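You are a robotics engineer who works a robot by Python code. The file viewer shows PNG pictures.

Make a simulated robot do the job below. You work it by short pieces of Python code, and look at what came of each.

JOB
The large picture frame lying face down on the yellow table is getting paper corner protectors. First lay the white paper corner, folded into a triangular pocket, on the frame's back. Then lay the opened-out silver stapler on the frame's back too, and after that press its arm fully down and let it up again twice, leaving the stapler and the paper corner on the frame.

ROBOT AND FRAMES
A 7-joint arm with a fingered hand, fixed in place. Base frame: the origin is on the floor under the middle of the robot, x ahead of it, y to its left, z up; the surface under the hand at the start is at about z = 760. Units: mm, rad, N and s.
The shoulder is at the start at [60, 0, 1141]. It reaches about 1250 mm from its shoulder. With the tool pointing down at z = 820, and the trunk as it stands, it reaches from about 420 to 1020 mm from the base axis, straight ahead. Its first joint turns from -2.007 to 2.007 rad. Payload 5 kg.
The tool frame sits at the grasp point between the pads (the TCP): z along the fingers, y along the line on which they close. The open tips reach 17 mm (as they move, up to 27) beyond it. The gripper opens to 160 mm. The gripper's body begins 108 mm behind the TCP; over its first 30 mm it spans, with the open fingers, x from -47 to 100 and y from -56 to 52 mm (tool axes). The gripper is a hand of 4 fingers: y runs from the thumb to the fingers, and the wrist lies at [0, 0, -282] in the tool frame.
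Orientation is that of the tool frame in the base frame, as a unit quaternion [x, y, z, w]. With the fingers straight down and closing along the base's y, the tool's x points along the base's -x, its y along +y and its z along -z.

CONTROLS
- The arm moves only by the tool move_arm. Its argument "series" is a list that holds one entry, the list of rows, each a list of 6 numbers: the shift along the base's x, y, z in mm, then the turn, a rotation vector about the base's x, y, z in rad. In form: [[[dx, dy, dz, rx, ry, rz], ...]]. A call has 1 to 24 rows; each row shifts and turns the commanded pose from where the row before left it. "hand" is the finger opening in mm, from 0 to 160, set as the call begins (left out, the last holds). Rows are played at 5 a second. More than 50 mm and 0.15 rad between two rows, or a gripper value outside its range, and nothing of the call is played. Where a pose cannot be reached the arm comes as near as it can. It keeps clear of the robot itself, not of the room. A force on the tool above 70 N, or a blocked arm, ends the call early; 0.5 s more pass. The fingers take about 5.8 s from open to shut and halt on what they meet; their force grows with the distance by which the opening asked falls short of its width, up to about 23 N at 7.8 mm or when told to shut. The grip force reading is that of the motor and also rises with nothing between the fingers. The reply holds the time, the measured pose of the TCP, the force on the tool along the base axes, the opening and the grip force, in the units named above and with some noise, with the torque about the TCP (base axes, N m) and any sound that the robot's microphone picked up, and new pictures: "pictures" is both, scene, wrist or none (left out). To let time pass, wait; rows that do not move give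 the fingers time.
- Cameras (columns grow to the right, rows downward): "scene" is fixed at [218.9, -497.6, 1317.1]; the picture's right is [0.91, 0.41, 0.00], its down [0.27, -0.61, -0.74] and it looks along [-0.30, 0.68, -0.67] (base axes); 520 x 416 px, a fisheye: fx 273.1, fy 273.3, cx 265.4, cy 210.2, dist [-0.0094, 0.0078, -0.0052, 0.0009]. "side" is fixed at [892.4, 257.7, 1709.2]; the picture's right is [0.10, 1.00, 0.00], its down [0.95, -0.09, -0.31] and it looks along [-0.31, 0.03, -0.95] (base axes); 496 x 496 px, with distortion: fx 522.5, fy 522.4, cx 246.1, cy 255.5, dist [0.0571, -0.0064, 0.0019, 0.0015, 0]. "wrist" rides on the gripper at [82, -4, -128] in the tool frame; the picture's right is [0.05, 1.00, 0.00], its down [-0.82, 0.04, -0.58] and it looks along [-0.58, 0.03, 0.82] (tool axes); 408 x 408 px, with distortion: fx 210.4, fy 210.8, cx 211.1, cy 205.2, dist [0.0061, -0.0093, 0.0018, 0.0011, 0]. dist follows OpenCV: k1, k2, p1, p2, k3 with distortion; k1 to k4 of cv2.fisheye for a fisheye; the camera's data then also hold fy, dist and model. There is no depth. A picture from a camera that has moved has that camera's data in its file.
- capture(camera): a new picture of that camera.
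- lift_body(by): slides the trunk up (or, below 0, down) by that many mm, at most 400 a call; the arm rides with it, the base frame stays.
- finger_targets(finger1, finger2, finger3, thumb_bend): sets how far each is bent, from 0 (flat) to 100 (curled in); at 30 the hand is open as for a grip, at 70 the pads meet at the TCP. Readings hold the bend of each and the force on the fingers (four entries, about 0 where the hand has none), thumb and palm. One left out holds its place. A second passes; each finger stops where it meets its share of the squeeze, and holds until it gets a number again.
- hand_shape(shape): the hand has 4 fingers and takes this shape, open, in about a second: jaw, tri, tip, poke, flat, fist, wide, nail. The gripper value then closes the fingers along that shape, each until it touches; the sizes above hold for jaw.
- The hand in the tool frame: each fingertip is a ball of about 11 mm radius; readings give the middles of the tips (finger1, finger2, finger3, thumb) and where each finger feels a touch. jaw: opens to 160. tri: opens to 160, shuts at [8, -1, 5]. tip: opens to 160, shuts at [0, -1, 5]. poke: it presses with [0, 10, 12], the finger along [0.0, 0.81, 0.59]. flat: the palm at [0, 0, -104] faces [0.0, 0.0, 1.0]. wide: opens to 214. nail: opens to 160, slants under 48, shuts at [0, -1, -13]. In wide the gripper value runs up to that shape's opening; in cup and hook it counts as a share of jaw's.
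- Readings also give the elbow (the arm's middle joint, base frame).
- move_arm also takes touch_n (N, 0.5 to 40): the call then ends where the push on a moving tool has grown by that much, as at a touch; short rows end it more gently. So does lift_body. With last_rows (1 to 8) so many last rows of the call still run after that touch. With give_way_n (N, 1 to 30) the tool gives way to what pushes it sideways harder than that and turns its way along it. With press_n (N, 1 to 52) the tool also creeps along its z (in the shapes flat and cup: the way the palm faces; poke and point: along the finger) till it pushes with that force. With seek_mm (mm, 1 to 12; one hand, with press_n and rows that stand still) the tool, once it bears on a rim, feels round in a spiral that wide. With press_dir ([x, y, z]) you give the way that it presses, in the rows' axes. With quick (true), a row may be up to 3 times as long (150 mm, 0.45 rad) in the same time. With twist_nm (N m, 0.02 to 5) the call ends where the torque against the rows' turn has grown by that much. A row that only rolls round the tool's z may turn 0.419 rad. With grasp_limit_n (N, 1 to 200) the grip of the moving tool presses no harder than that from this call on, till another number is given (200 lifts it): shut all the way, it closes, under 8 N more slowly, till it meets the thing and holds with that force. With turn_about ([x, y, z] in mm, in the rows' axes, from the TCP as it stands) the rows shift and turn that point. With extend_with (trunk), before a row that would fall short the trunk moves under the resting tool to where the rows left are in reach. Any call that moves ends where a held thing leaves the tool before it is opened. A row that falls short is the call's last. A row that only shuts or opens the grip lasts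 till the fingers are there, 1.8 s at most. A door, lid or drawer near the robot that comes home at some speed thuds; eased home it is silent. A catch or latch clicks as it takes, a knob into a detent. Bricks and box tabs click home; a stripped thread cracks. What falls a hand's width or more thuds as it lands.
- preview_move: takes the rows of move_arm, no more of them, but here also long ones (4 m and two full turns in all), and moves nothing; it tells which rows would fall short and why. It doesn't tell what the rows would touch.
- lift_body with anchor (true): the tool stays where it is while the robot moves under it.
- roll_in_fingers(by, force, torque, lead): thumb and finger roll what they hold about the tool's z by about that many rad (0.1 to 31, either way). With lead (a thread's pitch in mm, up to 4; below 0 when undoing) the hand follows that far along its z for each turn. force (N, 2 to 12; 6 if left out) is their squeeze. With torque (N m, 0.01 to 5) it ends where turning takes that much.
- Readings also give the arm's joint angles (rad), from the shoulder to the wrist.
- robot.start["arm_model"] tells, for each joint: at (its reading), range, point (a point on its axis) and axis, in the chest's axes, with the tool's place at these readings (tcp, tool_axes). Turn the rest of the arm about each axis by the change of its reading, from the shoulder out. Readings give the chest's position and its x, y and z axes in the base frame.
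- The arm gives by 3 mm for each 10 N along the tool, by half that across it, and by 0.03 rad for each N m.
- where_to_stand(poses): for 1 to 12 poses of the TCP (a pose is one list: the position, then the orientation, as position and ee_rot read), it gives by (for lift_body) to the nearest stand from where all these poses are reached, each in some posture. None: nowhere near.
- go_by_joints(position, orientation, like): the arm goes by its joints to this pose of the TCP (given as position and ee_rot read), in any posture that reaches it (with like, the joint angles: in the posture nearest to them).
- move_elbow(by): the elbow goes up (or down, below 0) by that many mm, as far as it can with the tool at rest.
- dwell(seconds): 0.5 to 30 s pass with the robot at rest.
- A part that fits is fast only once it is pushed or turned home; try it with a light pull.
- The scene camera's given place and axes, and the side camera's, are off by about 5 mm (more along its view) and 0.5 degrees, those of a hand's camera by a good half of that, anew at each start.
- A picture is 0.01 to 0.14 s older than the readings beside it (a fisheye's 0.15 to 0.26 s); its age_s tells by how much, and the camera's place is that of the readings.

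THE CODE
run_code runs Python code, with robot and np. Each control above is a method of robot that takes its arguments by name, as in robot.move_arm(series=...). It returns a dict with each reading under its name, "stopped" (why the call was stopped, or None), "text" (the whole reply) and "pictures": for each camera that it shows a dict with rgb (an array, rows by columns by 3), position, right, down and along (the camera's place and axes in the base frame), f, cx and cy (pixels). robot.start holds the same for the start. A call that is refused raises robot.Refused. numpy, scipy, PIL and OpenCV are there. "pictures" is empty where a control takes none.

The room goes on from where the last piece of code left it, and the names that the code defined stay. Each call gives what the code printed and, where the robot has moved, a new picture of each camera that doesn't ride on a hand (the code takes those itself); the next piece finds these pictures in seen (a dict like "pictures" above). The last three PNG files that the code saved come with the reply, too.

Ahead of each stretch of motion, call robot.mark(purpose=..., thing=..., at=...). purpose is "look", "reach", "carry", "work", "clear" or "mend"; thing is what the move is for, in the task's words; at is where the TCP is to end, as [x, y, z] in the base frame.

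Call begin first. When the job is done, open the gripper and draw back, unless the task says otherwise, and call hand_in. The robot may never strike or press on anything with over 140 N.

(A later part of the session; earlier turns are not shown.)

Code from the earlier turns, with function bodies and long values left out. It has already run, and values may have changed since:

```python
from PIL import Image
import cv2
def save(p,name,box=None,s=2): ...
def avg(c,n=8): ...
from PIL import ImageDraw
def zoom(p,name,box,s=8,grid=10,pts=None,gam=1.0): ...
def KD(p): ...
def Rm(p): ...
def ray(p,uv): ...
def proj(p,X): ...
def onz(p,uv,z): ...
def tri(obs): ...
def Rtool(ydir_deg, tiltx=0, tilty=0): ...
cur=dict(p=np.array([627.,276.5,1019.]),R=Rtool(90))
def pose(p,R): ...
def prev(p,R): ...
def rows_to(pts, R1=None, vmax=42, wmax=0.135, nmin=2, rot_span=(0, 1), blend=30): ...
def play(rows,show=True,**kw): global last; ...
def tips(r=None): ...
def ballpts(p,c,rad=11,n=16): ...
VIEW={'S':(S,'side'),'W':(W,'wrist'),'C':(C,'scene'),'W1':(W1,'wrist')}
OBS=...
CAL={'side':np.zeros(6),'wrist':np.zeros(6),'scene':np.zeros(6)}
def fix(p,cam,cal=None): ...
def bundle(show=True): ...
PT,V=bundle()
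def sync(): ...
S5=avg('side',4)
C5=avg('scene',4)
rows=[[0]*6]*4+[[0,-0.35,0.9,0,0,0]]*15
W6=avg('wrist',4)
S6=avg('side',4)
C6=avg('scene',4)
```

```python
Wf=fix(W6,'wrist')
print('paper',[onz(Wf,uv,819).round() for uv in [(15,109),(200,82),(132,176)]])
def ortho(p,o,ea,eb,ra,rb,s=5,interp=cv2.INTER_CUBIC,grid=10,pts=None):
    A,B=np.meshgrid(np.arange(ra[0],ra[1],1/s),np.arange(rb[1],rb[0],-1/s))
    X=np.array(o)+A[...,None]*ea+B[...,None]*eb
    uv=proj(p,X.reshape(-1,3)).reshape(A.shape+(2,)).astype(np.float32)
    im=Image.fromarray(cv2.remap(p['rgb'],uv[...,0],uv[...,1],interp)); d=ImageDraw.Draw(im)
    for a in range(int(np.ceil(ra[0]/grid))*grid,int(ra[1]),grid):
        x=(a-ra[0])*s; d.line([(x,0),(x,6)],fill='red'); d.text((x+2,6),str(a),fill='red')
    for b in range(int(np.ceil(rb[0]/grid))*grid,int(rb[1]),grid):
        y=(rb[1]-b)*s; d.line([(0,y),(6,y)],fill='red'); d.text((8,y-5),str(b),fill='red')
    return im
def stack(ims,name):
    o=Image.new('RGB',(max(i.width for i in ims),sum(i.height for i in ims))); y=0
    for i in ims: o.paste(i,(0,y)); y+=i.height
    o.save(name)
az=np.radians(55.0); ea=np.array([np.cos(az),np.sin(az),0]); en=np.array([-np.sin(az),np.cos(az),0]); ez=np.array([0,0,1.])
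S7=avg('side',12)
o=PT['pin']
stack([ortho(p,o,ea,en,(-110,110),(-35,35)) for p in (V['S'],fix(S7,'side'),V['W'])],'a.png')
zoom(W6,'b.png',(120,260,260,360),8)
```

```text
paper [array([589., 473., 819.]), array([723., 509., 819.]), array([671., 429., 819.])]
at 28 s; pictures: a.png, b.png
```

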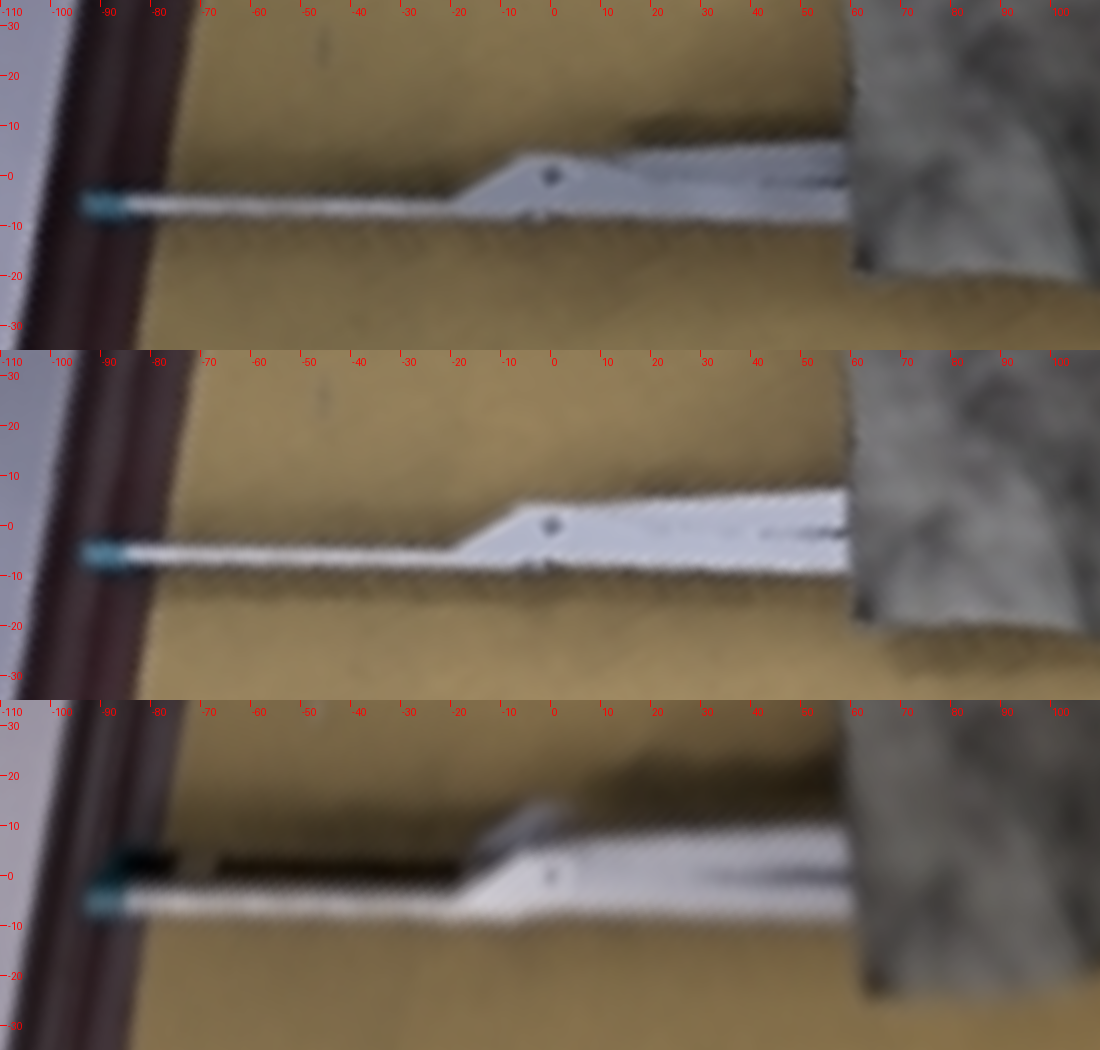

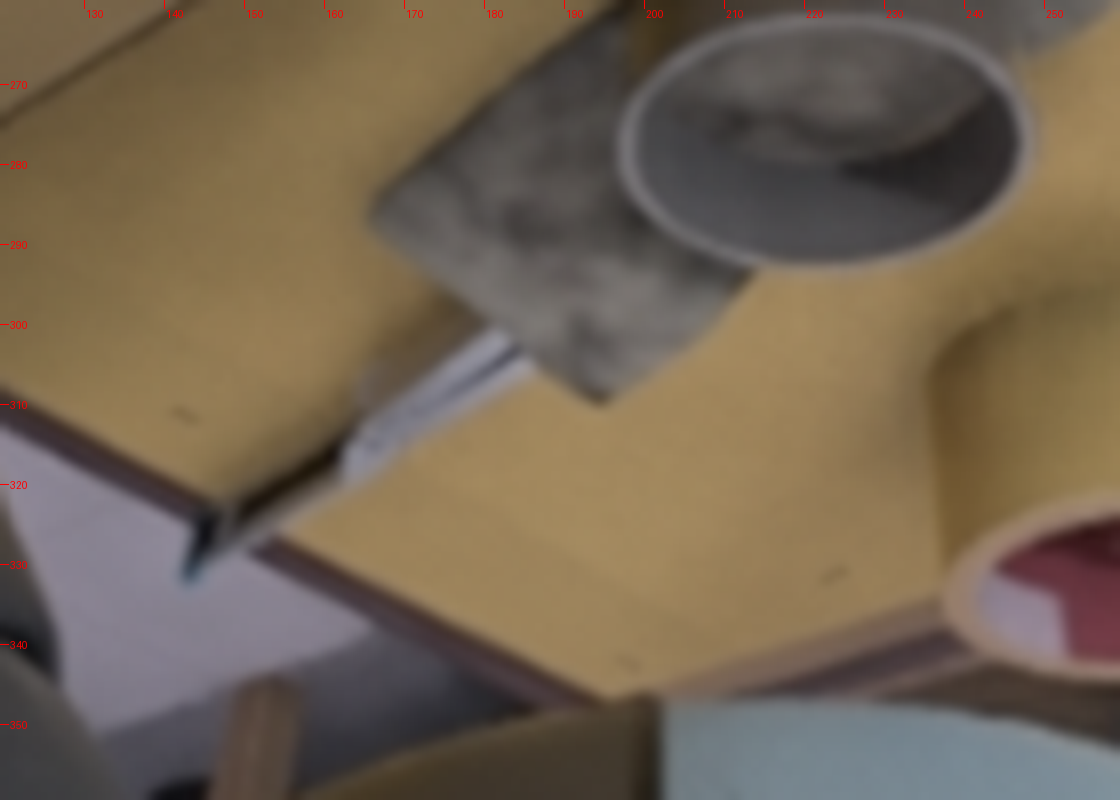

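```python
Rs=Rtool(-36,20)
mid=np.r_[PT['pin'][:2],780]+1*ea-3*en
tcp_s=mid-Rs.apply([0,-1,5]); print(tcp_s)
sync()
rows=rows_to([[738,400,900],tcp_s+[5,40,120],tcp_s+[0,0,85]],Rs,vmax=30,blend=50,rot_span=(0.1,.92))
print(len(rows),robot.preview_move(series=[rows.tolist()])['text'])
robot.mark(purpose='reach',thing='silver stapler',at=tcp_s.round().tolist())
r=play(rows,hand=26,grasp_limit_n=200)
W8=avg('wrist',8)
zoom(W8,'a.png',(0,0,408,408),2.7,grid=20,pts=proj(fix(W8,'wrist'),[PT[k] for k in ['pin','tip','plA','plB']]))
zoom(W8,'b.png',(140,60,340,260),5.5,grid=10)
```

```text
[704.765 107.317 784.356]
15 every row is in reach
fingertips at the last pose, as now bent (base frame): [[774.0, 96.0, 840.0], [756.0, 71.0, 841.0], [739.0, 47.0, 841.0], [652.0, 147.0, 888.0]]
time_s: 31.3
position: [705.4, 108.0, 870.4]
ee_rot: [0.876, 0.449, -0.08, -0.157]
contact_force: [-0.6, -0.4, -0.2]
wrist_torque: [0.02, -0.02, -0.01]
gripper_width: 26.0
grasp_force: 0.0
shape: jaw
bend: [63.0, 63.0, 64.0, 63.0]
finger forces: [0.0, 0.0, 0.1, 0.0, 0.1, 0.0]
fingertips: [[30.0, 24.5, 6.7], [-0.3, 23.4, 7.2], [-29.8, 22.3, 6.2], [0.0, -26.2, 4.0]]
joint angles: [-0.105, 0.812, -0.049, 1.618, 0.307, 1.012, 0.487]
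elbow: [449.7, 41.0, 1456.2]
joints allow a turn about the tool's z of: [2.967, -4.538]
trunk travel left (down, up): [-496.0, 494.0]
chest position: [0.9, 0.6, 1141.1]
chest axes: [[1.0, 0.0, -0.0001], [0.0, 1.0, -0.0001], [0.0001, 0.0001, 1.0]]
cmd [704.765 107.317 869.356] rot err [0.004 0.004 0.005]
at 31 s; pictures: scene, side, a.png, b.png
```

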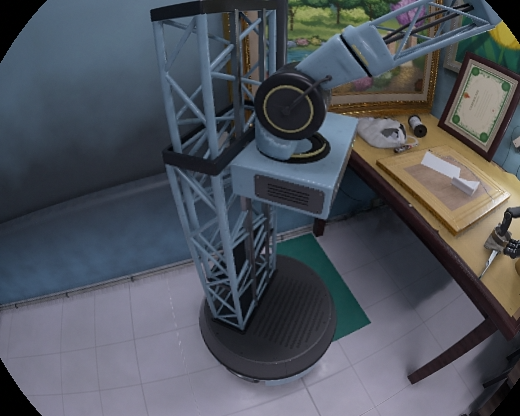

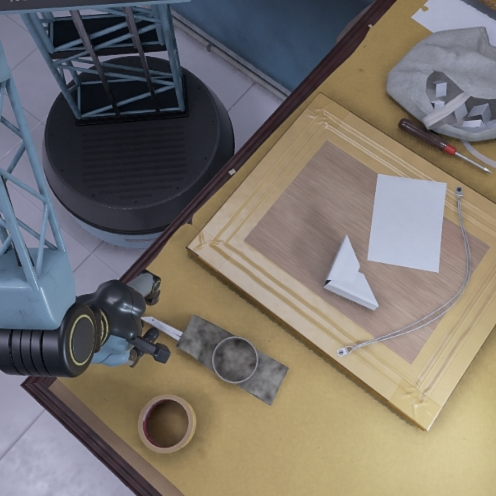

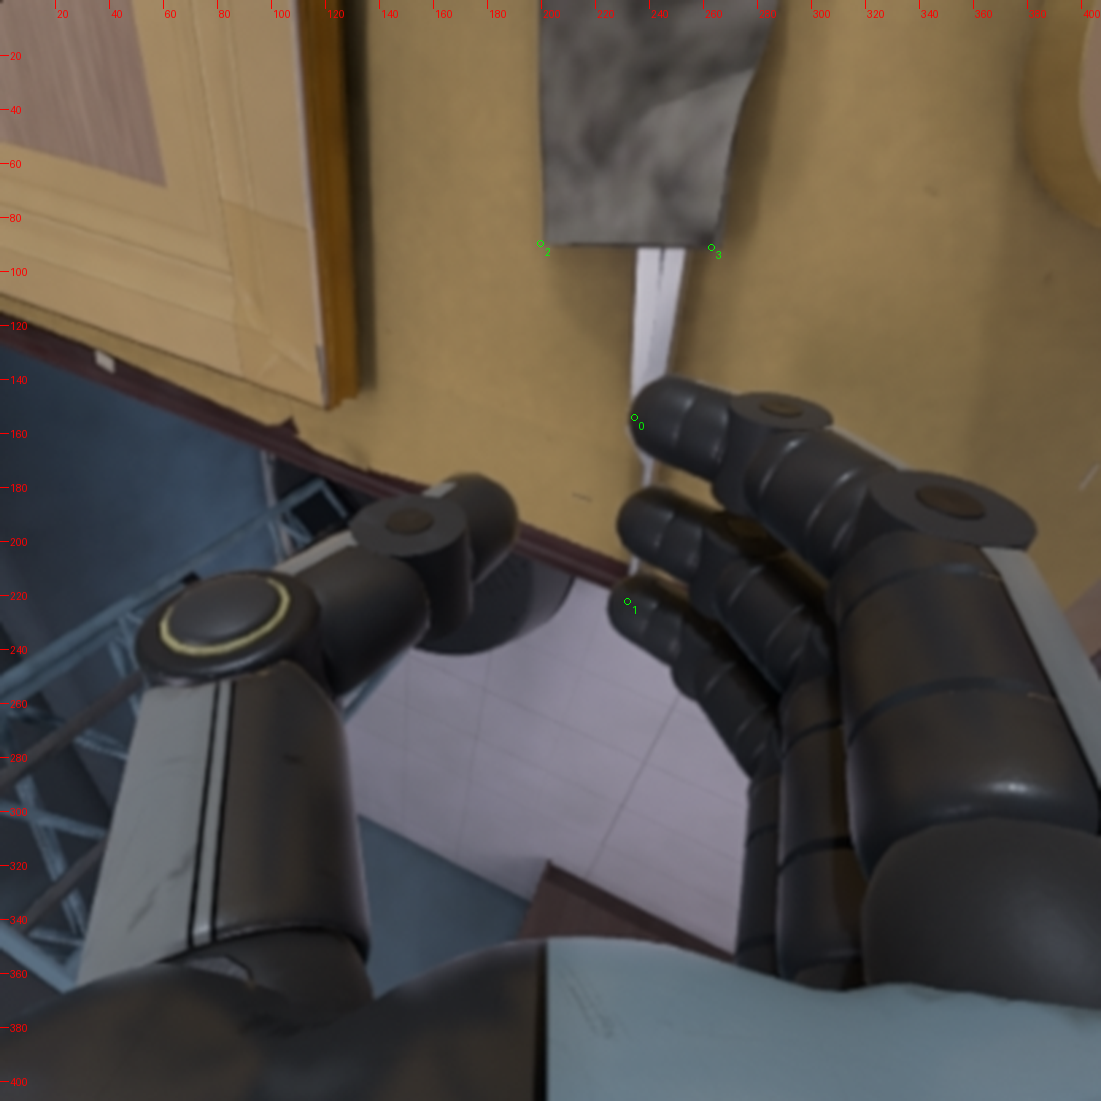

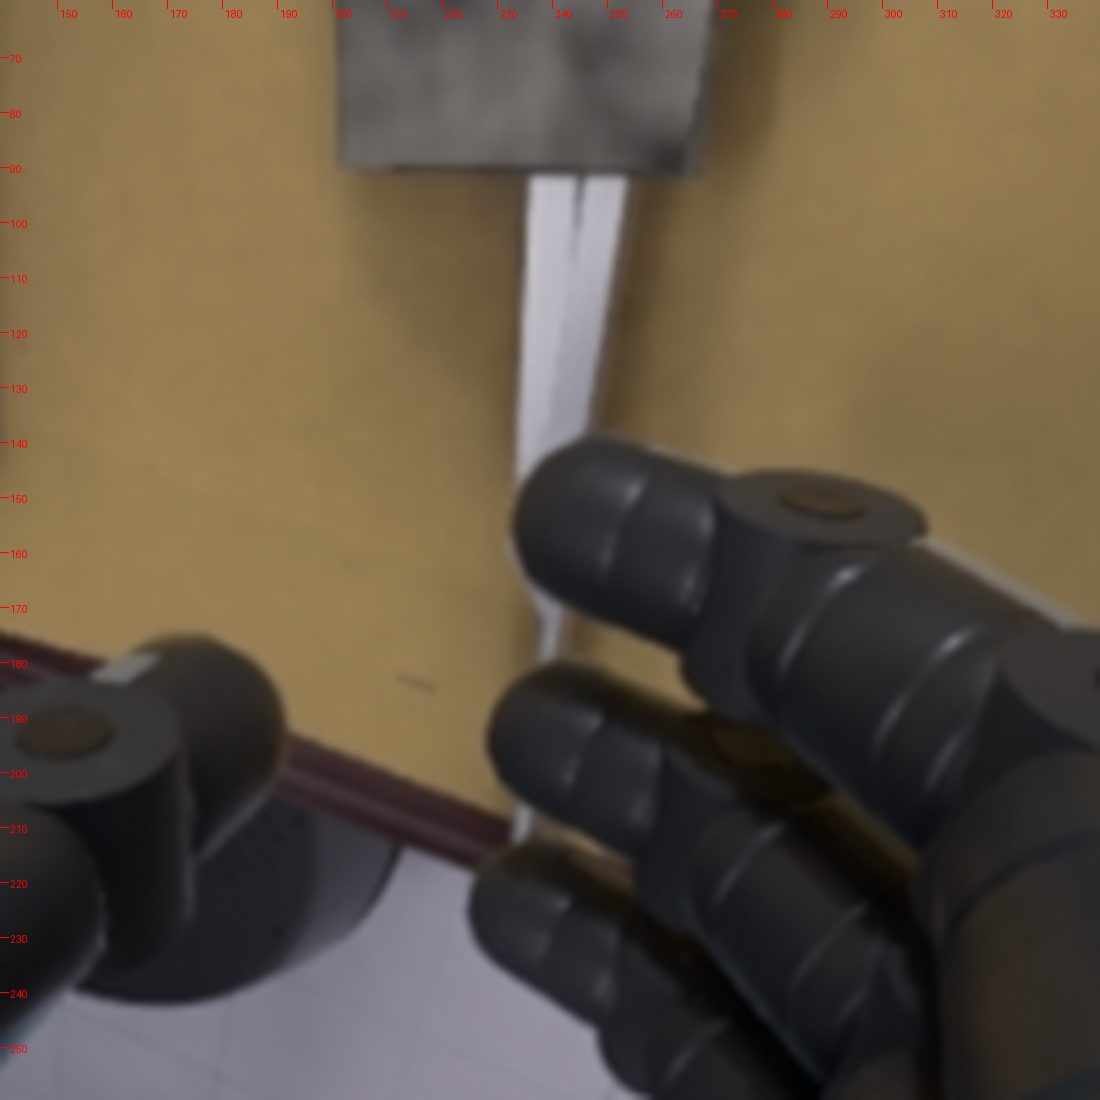

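```python
tcp_s=tcp_s-2*en
sync()
r=play(rows_to([tcp_s+[0,0,20]],vmax=22))
print(tips())
W9=avg('wrist',8)
zoom(W9,'a.png',(130,60,310,300),4.8,grid=10,pts=proj(fix(W9,'wrist'),[PT[k] for k in ['pin','tip','plA','plB']]))
stack([ortho(fix(p,'wrist'),o,ea,en,(-110,110),(-35,35)) for p in (W8,W9)],'b.png')
```

```text
time_s: 32.7
position: [706.9, 107.5, 803.0]
ee_rot: [0.876, 0.449, -0.08, -0.156]
contact_force: [-0.4, 1.4, -0.1]
wrist_torque: [0.0, -0.02, 0.04]
gripper_width: 26.0
grasp_force: 0.1
shape: jaw
bend: [63.0, 63.0, 64.0, 63.0]
finger forces: [0.0, 0.0, 0.0, 0.1, 0.1, 0.0]
fingertips: [[30.0, 24.5, 6.7], [-0.3, 23.4, 7.2], [-29.8, 22.3, 6.2], [0.0, -26.2, 4.0]]
joint angles: [-0.096, 0.909, -0.038, 1.6, 0.318, 0.934, 0.463]
elbow: [478.9, 39.6, 1413.0]
joints allow a turn about the tool's z of: [2.967, -4.363]
trunk travel left (down, up): [-496.0, 494.0]
chest position: [1.0, 0.6, 1141.1]
chest axes: [[1.0, 0.0, -0.0002], [0.0, 1.0, -0.0001], [0.0002, 0.0001, 1.0]]
cmd [706.403 106.17  804.356] rot err [0.002 0.003 0.005]
[[741.205 119.78  788.251]
 [722.535  95.884 788.164]
 [704.753  72.336 789.484]
 [685.817 122.664 808.292]]
at 33 s; pictures: scene, side, a.png, b.png
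```

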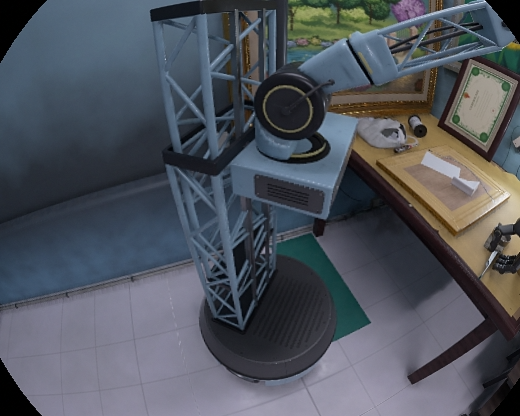

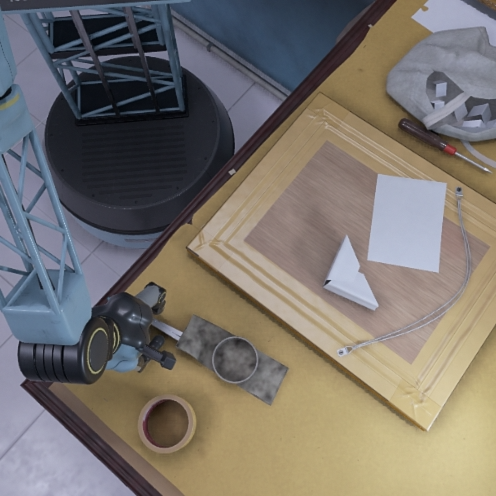

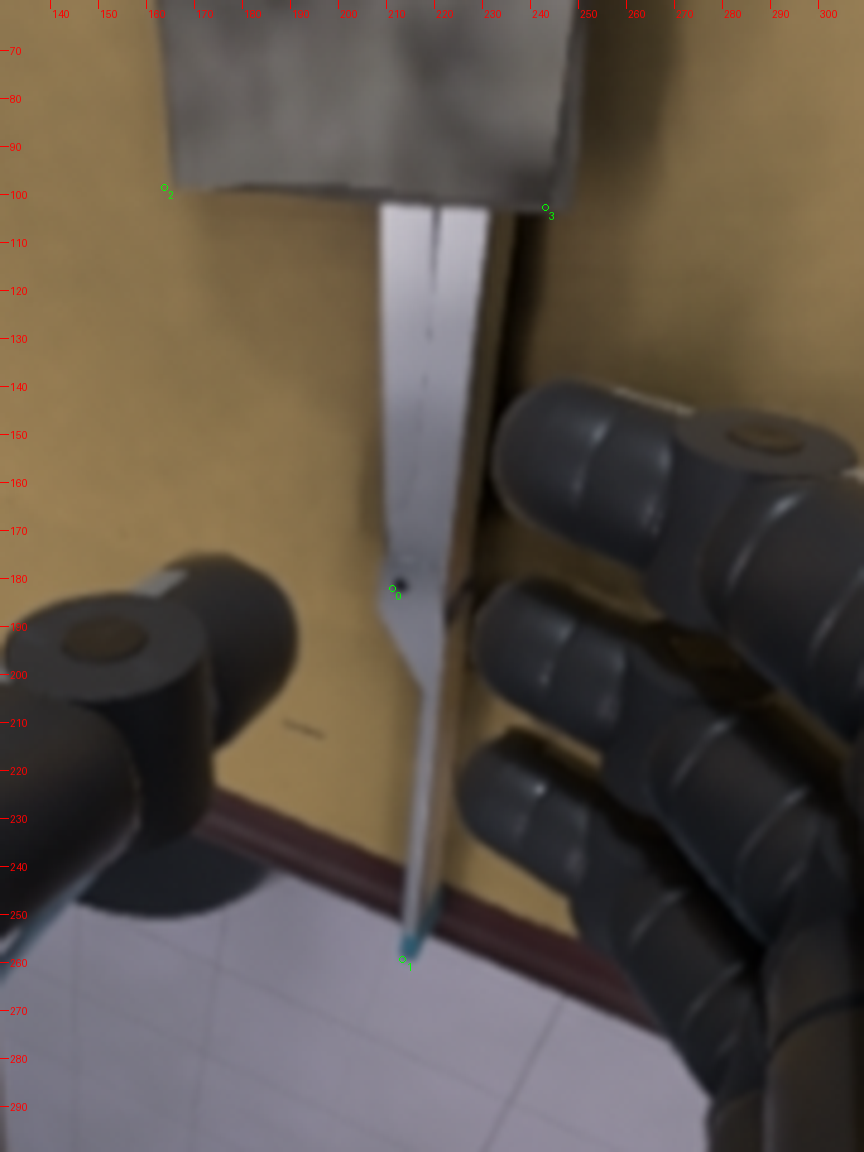

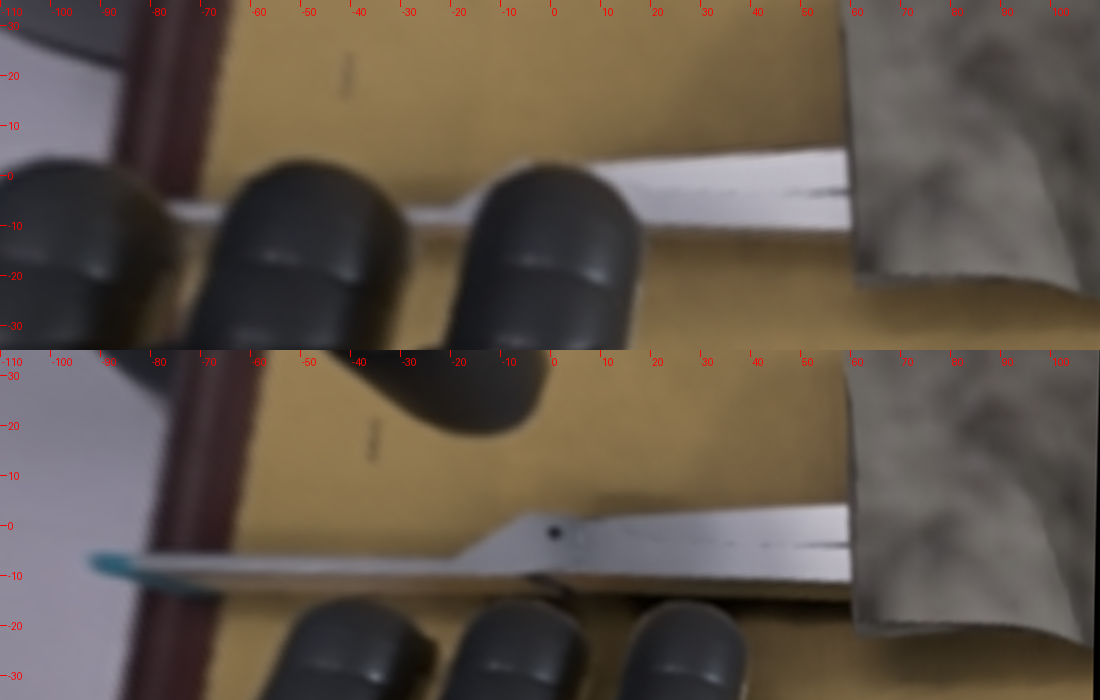

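```python
VIEW['W8']=(W8,'wrist');VIEW['W9']=(W9,'wrist')
OBS['pin']['W9']=(212.8,181.3); OBS['tip']['W9']=(214.5,259.7)
OBS['plA']['W8']=(201.3,90);OBS['plA']['W9']=(165.5,98.5)
OBS['plB']['W8']=(264,91.3);OBS['plB']['W9']=(244,103)
OBS['scratch']={'S':(138.7,295),'W':(99.5,121.7),'W8':(215.3,183.8),'W9':(192.6,211.3)}
OBS['fi1']['W8']=(60.7,68.3);OBS['fc1']['W8']=(120.3,150.7)
PT,V=bundle(False)
print(CAL,{k:PT[k].round(1) for k in ['pin','tip','scratch','plA','plB','fi1','fc1','fi2','sh1','spot']})
o=PT['pin']; B=np.array([ea,en,ez])
cam=B@(V['W9']['position']-o); print('cam',cam)
print('tips',(tips()-o)@B.T)
stack([ortho(V['W9'],o,ea,en,(-45,70),(-22,14),s=10,grid=5),ortho(V['W'],o,ea,en,(-45,70),(-14,22),s=10,grid=5)],'b.png')
print('camW',B@(V['W']['position']-o))
```

```text
{'side': array([-0.209,  1.102, -2.887,  0.004, -0.002,  0.002]), 'wrist': array([ 0.763, -1.735,  0.178,  0.006, -0.001, -0.   ]), 'scene': array([ 0.332,  1.678, -0.734,  0.005,  0.004, -0.003])} {'pin': array([700. , 109.3, 776.9]), 'tip': array([651.2,  29. , 776.8]), 'scratch': array([648.7,  82.8, 759.5]), 'plA': array([694.1, 182. , 763.7]), 'plB': array([751.4, 148.8, 782.9]), 'fi1': array([565.9, 286.5, 782.4]), 'fc1': array([570.8, 179.2, 787.5]), 'fi2': array([371.6, 471.4, 785.2]), 'sh1': array([627.5, 511.1, 785.1]), 'spot': array([966.7, 440.8, 761.3])}
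cam [ 84.271 -48.037 145.386]
tips [[ 32.191 -27.771  11.341]
 [  1.908 -26.183  11.254]
 [-27.581 -25.123  12.574]
 [  2.784  19.255  31.381]]
camW [ 44.109 222.162 368.298]
at 33 s; pictures: b.png
```

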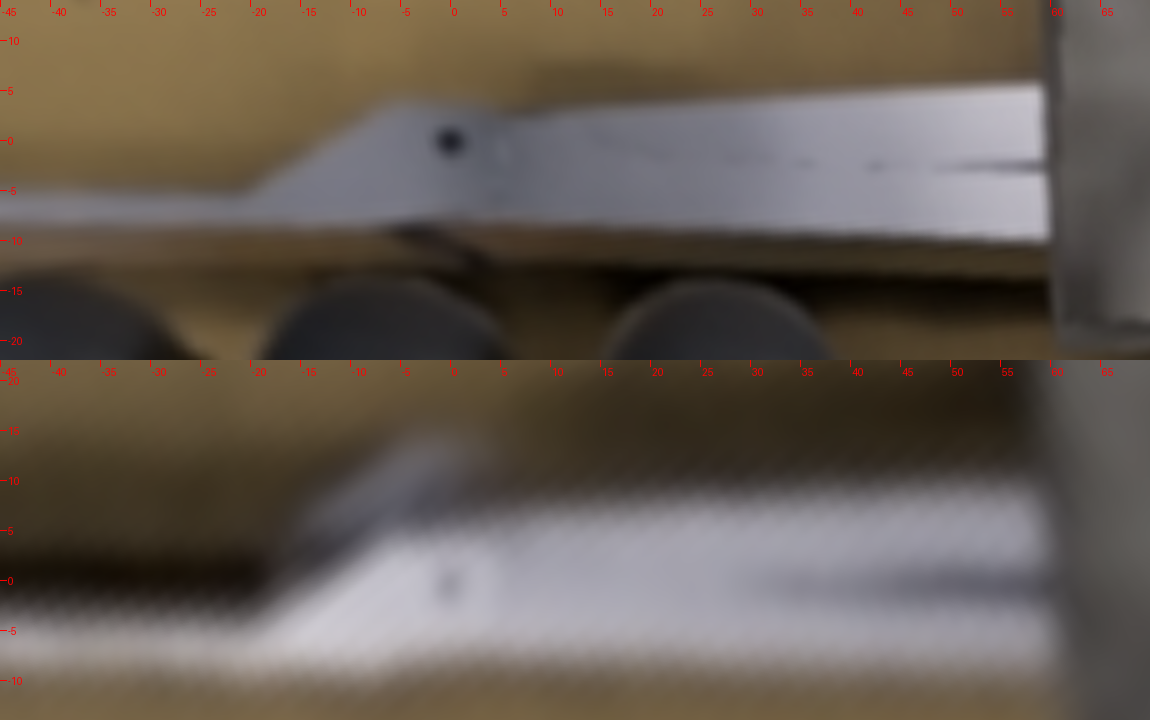

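```python
Rs=Rtool(-35.5,16.5)
mid=np.r_[o[:2],778]-1*ea-3.5*en
tcp_s=mid-Rs.apply([0,-1.4,5.3]); print(tcp_s)
sync()
rows=np.vstack([rows_to([tcp_s+[0,0,3]],Rs,vmax=5),[[0,0,-1,0,0,0]]*6])
r=play(rows,hand=21,touch_n=2.5)
print('tips',(tips()-o)@B.T)
W10=avg('wrist',6)
zoom(W10,'a.png',(130,60,310,300),4.8,grid=10,pts=proj(fix(W10,'wrist'),[PT[k] for k in ['pin','tip','plA','plB']]))
```

```text
[704.604 104.859 782.684]
time_s: 35.6
position: [704.9, 103.6, 783.1]
ee_rot: [0.88, 0.453, -0.066, -0.127]
contact_force: [0.0, 0.6, 0.0]
wrist_torque: [0.03, 0.01, -0.01]
gripper_width: 21.1
grasp_force: 0.1
shape: jaw
bend: [65.0, 65.0, 65.0, 65.0]
finger forces: [0.1, 0.7, 0.1, 0.0, 0.0, 0.0]
fingertips: [[30.7, 21.3, 5.9], [0.1, 20.8, 6.2], [-30.6, 20.1, 6.1], [0.3, -22.6, 3.8]]
touch: [-, [1.0, 18.7, 17.5], -, -]
joint angles: [-0.117, 0.913, -0.052, 1.641, 0.305, 0.836, 0.466]
elbow: [479.3, 48.9, 1413.8]
joints allow a turn about the tool's z of: [2.967, -4.538]
trunk travel left (down, up): [-496.0, 494.0]
chest position: [0.9, 0.6, 1141.1]
chest axes: [[1.0, 0.0, -0.0001], [0.0, 1.0, -0.0001], [0.0001, 0.0001, 1.0]]
stopped in row 12: the force on the tool changed by as much as was asked; the commanded pose now lies on the row's line, as far along as the tool got
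cmd [704.9 103.6 783.1] rot err [0. 0. 0.]
tips [[ 28.631 -26.343  -5.536]
 [ -1.963 -25.503  -5.649]
 [-32.656 -24.585  -5.321]
 [ -1.379  15.435   8.947]]
at 36 s; pictures: scene, side, a.png
```

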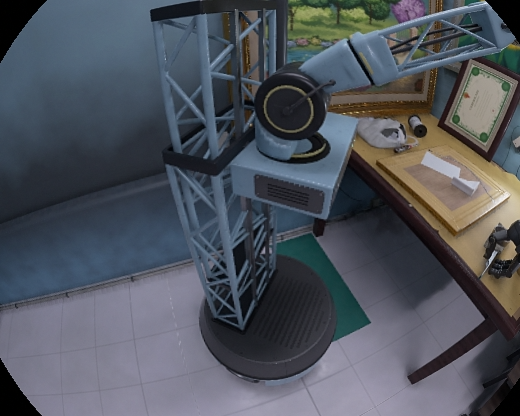

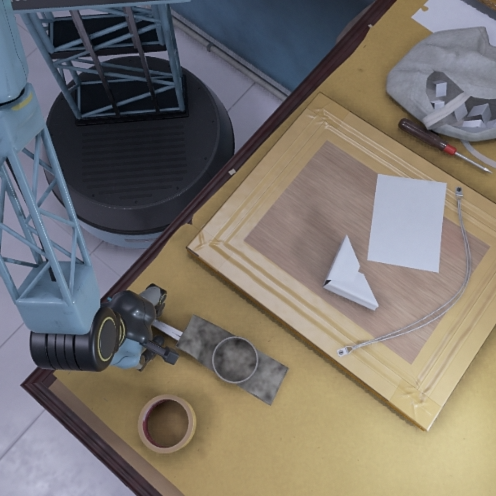

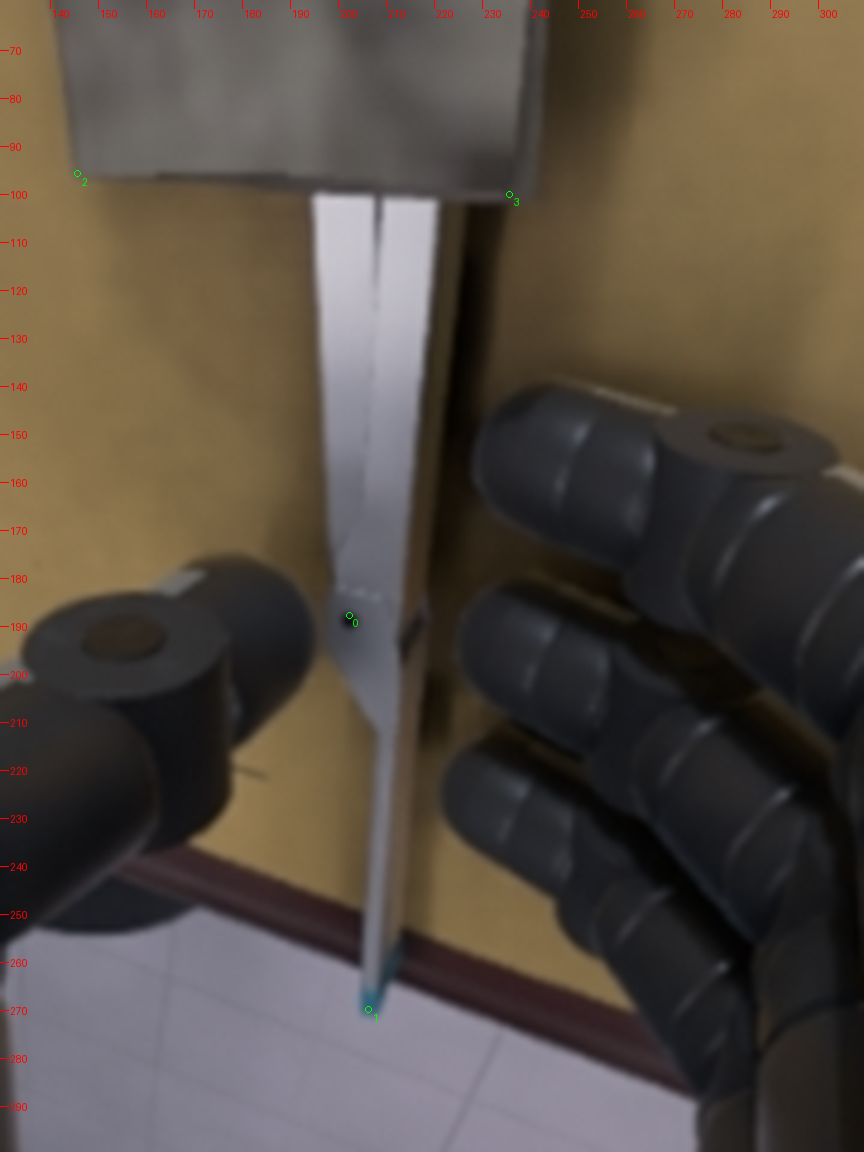

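```python
rows=[list(np.r_[1.3*en+[0,0,-0.2],0,0,0])]+[[0]*6]*6
r=play(rows,hand=4,grasp_limit_n=9)
print('tips',(tips()-o)@B.T)
W11=avg('wrist',6)
zoom(W11,'a.png',(130,60,310,300),4.8,grid=10,pts=proj(fix(W11,'wrist'),[PT[k] for k in ['pin','tip','plA','plB']]))
```

```text
time_s: 37.0
position: [703.4, 104.3, 783.3]
ee_rot: [0.88, 0.452, -0.066, -0.128]
contact_force: [-0.1, 0.9, 0.7]
mean force: [0.05, 0.17, 0.22]
wrist_torque: [0.01, -0.01, -0.03]
gripper_width: 10.0
grasp_force: 4.4
shape: jaw
bend: [68.0, 68.0, 68.0, 68.0]
finger forces: [1.2, 1.2, 0.5, 0.0, 3.1, 0.0]
fingertips: [[29.9, 14.8, 5.7], [0.3, 16.2, 5.8], [-29.8, 15.0, 6.4], [-0.4, -14.7, 2.7]]
touch: [[30.0, 6.4, 9.1], [0.0, 6.4, 8.4], [-29.9, 4.9, 8.6], [0.0, -6.2, 8.3]]
joint angles: [-0.119, 0.913, -0.052, 1.642, 0.305, 0.836, 0.468]
elbow: [479.3, 48.9, 1413.8]
joints allow a turn about the tool's z of: [2.967, -4.538]
trunk travel left (down, up): [-496.0, 494.0]
chest position: [0.9, 0.6, 1141.1]
chest axes: [[1.0, 0.0, -0.0001], [0.0, 1.0, -0.0001], [0.0001, 0.0001, 1.0]]
cmd [703.835 104.346 782.9  ] rot err [ 0.002  0.001 -0.002]
tips [[ 27.584 -18.566  -3.307]
 [ -2.029 -19.558  -3.788]
 [-32.113 -17.91   -4.008]
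 [ -2.411   9.182   7.993]]
at 37 s; pictures: scene, side, a.png
```

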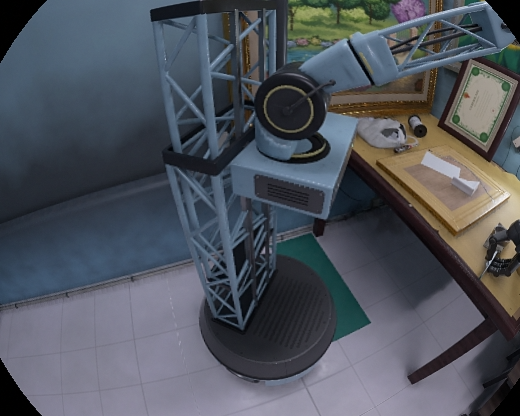

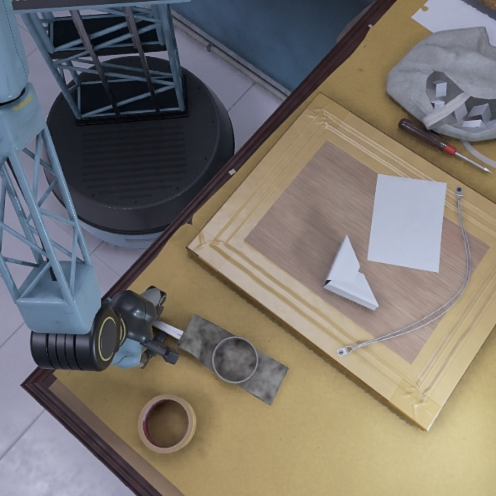

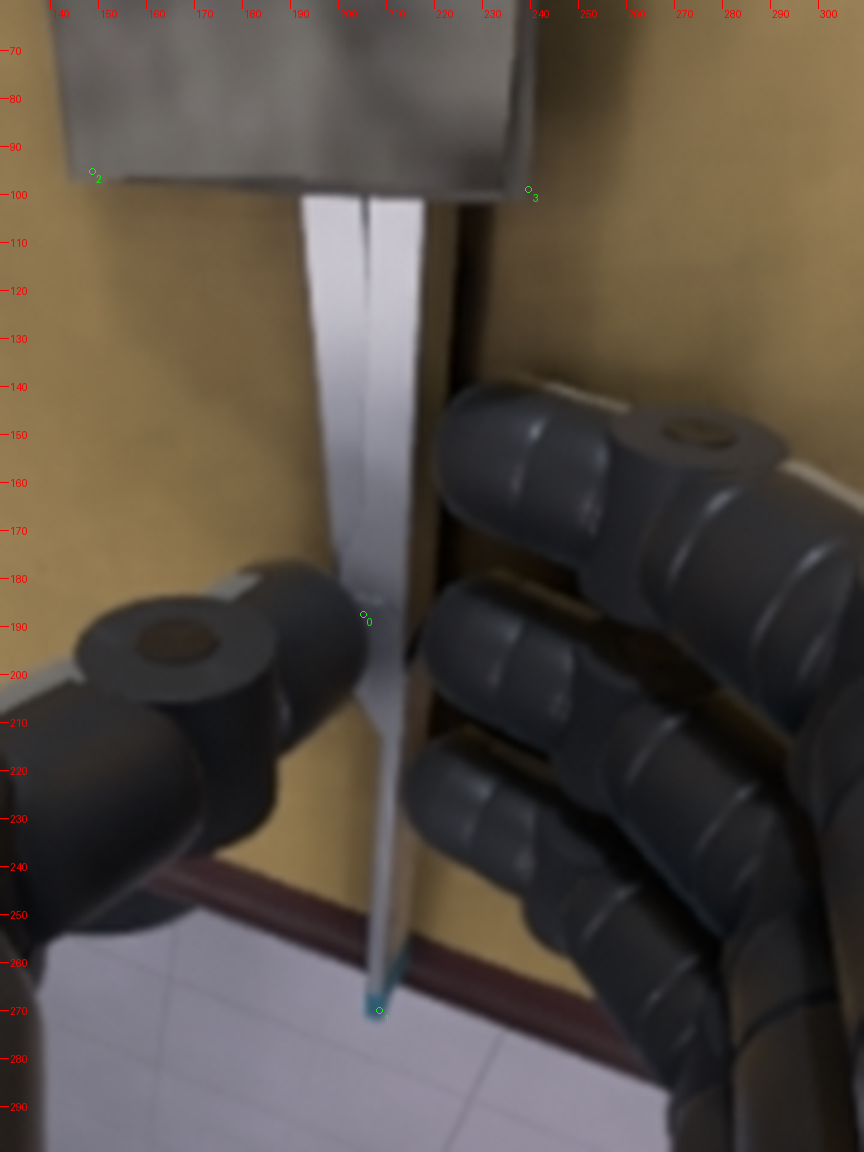

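```python
robot.mark(purpose='carry',thing='silver stapler',at=[520,410,808])
r=play(rows_to([cur['p']-46*ea+[0,0,0.5]],vmax=6),touch_n=8)
print('tips',(tips()-o)@B.T)
W12=avg('wrist',6)
zoom(W12,'a.png',(110,20,310,300),4,grid=10,pts=proj(fix(W12,'wrist'),[PT[k] for k in ['pin','tip','plA','plB']]))
```

```text
time_s: 40.0
position: [678.4, 67.5, 784.6]
ee_rot: [0.88, 0.453, -0.066, -0.128]
contact_force: [0.3, 0.6, 1.9]
wrist_torque: [0.0, -0.03, -0.01]
gripper_width: 8.3
grasp_force: 5.5
shape: jaw
bend: [69.0, 68.0, 69.0, 68.0]
finger forces: [0.5, 1.5, 0.3, 0.0, 3.1, 0.0]
fingertips: [[29.9, 13.9, 6.4], [0.4, 15.8, 6.0], [-29.8, 15.0, 6.4], [-0.6, -15.7, 4.2]]
touch: [[30.5, 5.4, 9.0], [0.2, 6.5, 9.3], -, [0.9, -5.8, 7.7]]
joint angles: [-0.068, 0.876, -0.052, 1.73, 0.302, 0.792, 0.41]
elbow: [471.5, 24.0, 1429.1]
joints allow a turn about the tool's z of: [3.142, -4.538]
trunk travel left (down, up): [-496.0, 494.0]
chest position: [0.9, 0.7, 1141.2]
chest axes: [[1.0, 0.0, -0.0001], [0.0, 1.0, -0.0001], [0.0001, 0.0001, 1.0]]
cmd [677.451  66.665 783.4  ] rot err [ 0.002  0.001 -0.   ]
tips [[-16.866 -18.082  -2.412]
 [-46.382 -19.748  -2.564]
 [-76.573 -18.592  -2.714]
 [-47.11    9.94    8.138]]
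at 40 s; pictures: scene, side, a.png
```

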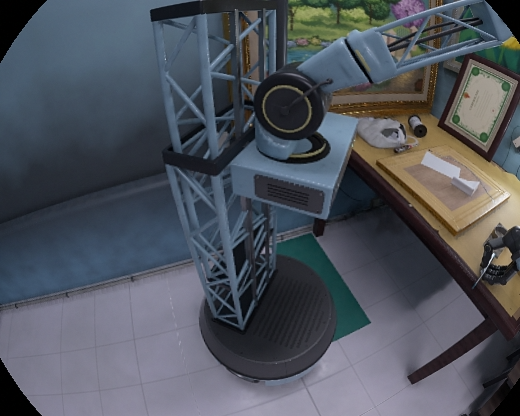

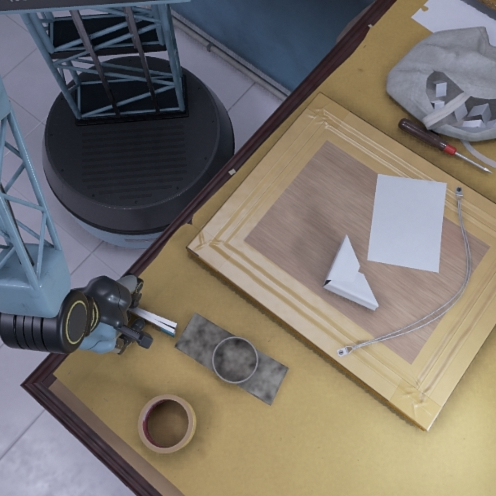

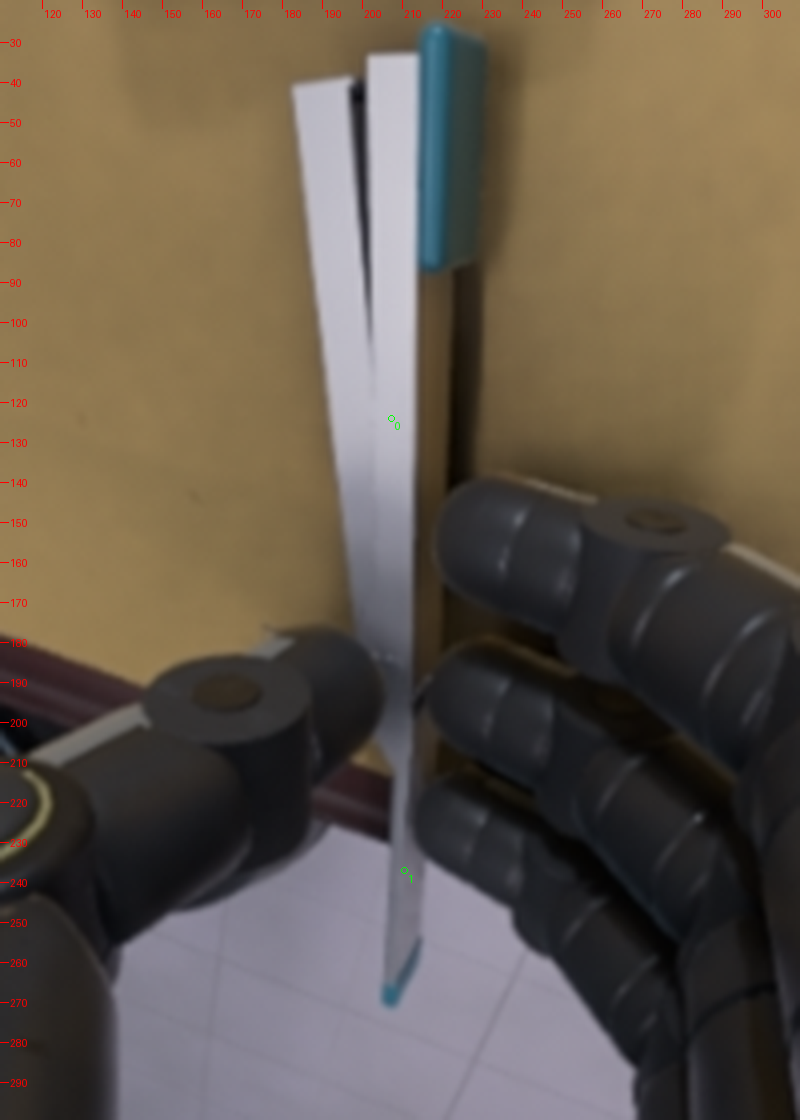

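```python
rows=np.vstack([np.zeros((3,6)),rows_to([cur['p']+[0,0,14],cur['p']+6*en+[0,0,22]],vmax=5,blend=5)])
r=play(rows,hand=0,grasp_limit_n=11)
print('tips',(tips()-o)@B.T)
W13=avg('wrist',6);C13=avg('scene',4)
zoom(W13,'a.png',(110,10,310,300),4,grid=10)
zoom(C13,'b.png',(455,210,520,300),11,grid=10)
```

```text
time_s: 41.8
position: [675.4, 67.1, 796.8]
ee_rot: [0.88, 0.453, -0.066, -0.128]
contact_force: [-0.2, 0.4, -0.2]
wrist_torque: [0.05, 0.04, -0.01]
gripper_width: 3.3
grasp_force: 0.1
shape: jaw
bend: [69.0, 69.0, 70.0, 71.0]
finger forces: [0.0, 0.0, 0.0, 0.1, 0.1, 0.0]
fingertips: [[30.2, 12.7, 6.2], [0.4, 12.4, 6.1], [-30.6, 11.8, 6.3], [-0.1, -10.4, 1.8]]
joint angles: [-0.07, 0.852, -0.056, 1.742, 0.298, 0.805, 0.414]
elbow: [464.9, 28.5, 1439.8]
joints allow a turn about the tool's z of: [3.142, -4.538]
trunk travel left (down, up): [-496.0, 494.0]
chest position: [0.6, 0.6, 1141.1]
chest axes: [[1.0, 0.0, 0.0002], [0.0, 1.0, -0.0001], [-0.0002, 0.0001, 1.0]]
stopped in row 8: the held thing left the tool; the commanded pose is now the measured one
cmd [675.4  67.1 796.8] rot err [0. 0. 0.]
tips [[-18.604 -14.764  10.322]
 [-48.4   -14.233  10.509]
 [-79.393 -13.318  10.494]
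 [-48.71    6.4    21.128]]
at 42 s; pictures: scene, side, a.png, b.png
```

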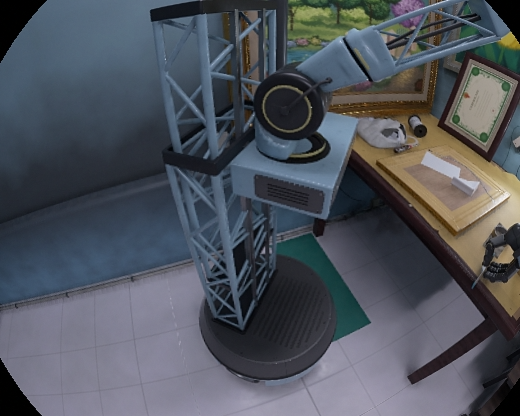

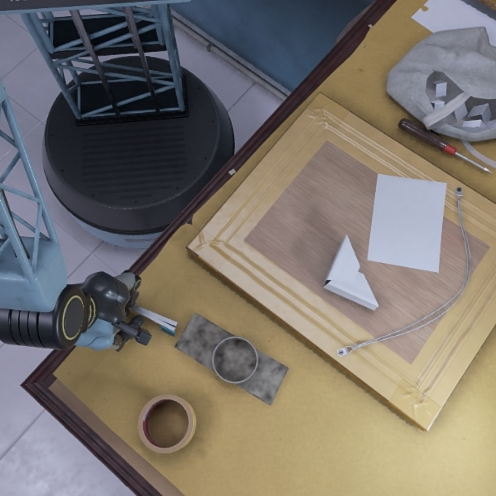

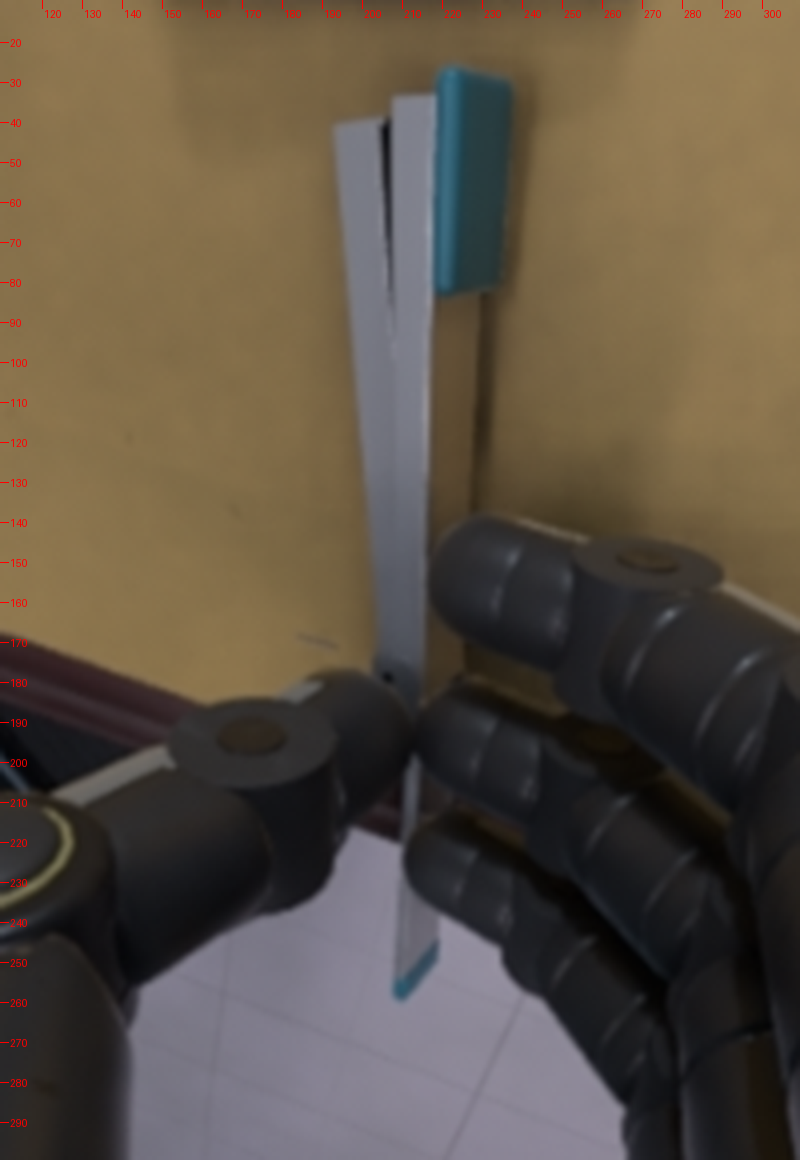

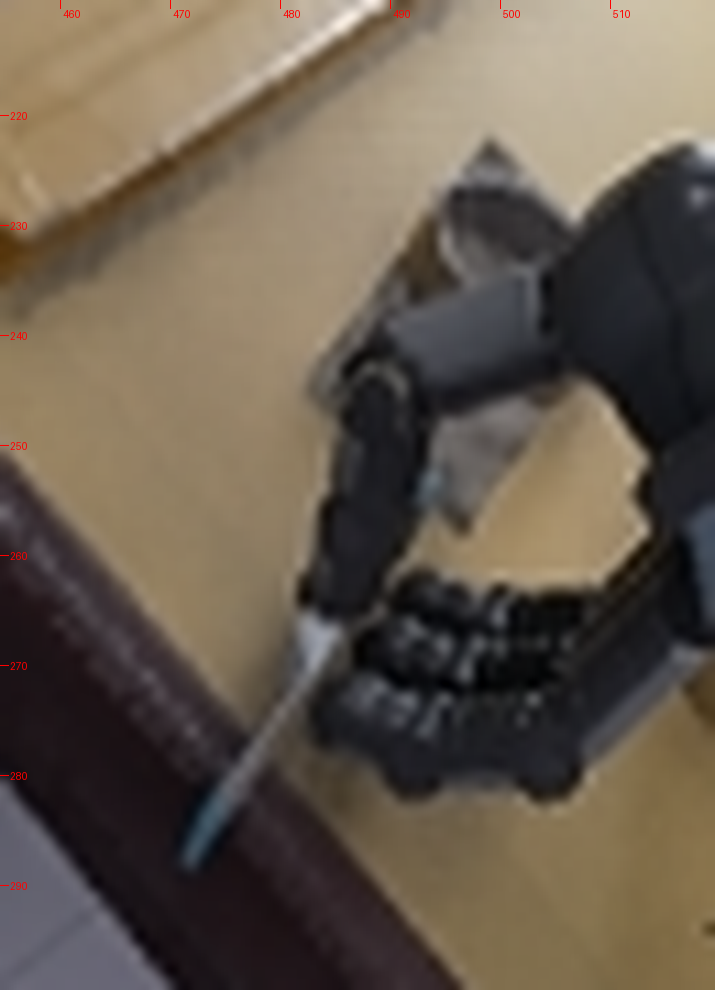

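```python
W14=avg('wrist',8);S14=avg('side',8)
o2=o-44.4*ea
for p in (W12,W14): print(B@(fix(p,'wrist')['position']-o2))
stack([ortho(fix(p,c),o2,ea,en,(-110,110),(-25,25),s=5.5,grid=10) for p,c in ((W12,'wrist'),(W13,'wrist'),(W14,'wrist'),(S14,'side'))],'a.png')
zoom(W14,'b.png',(180,15,250,115),11)
zoom(W12,'c.png',(175,15,245,115),11)
```

```text
[ 78.838 -38.961 128.191]
[ 77.208 -36.809 143.893]
at 42 s; pictures: a.png, b.png, c.png
```

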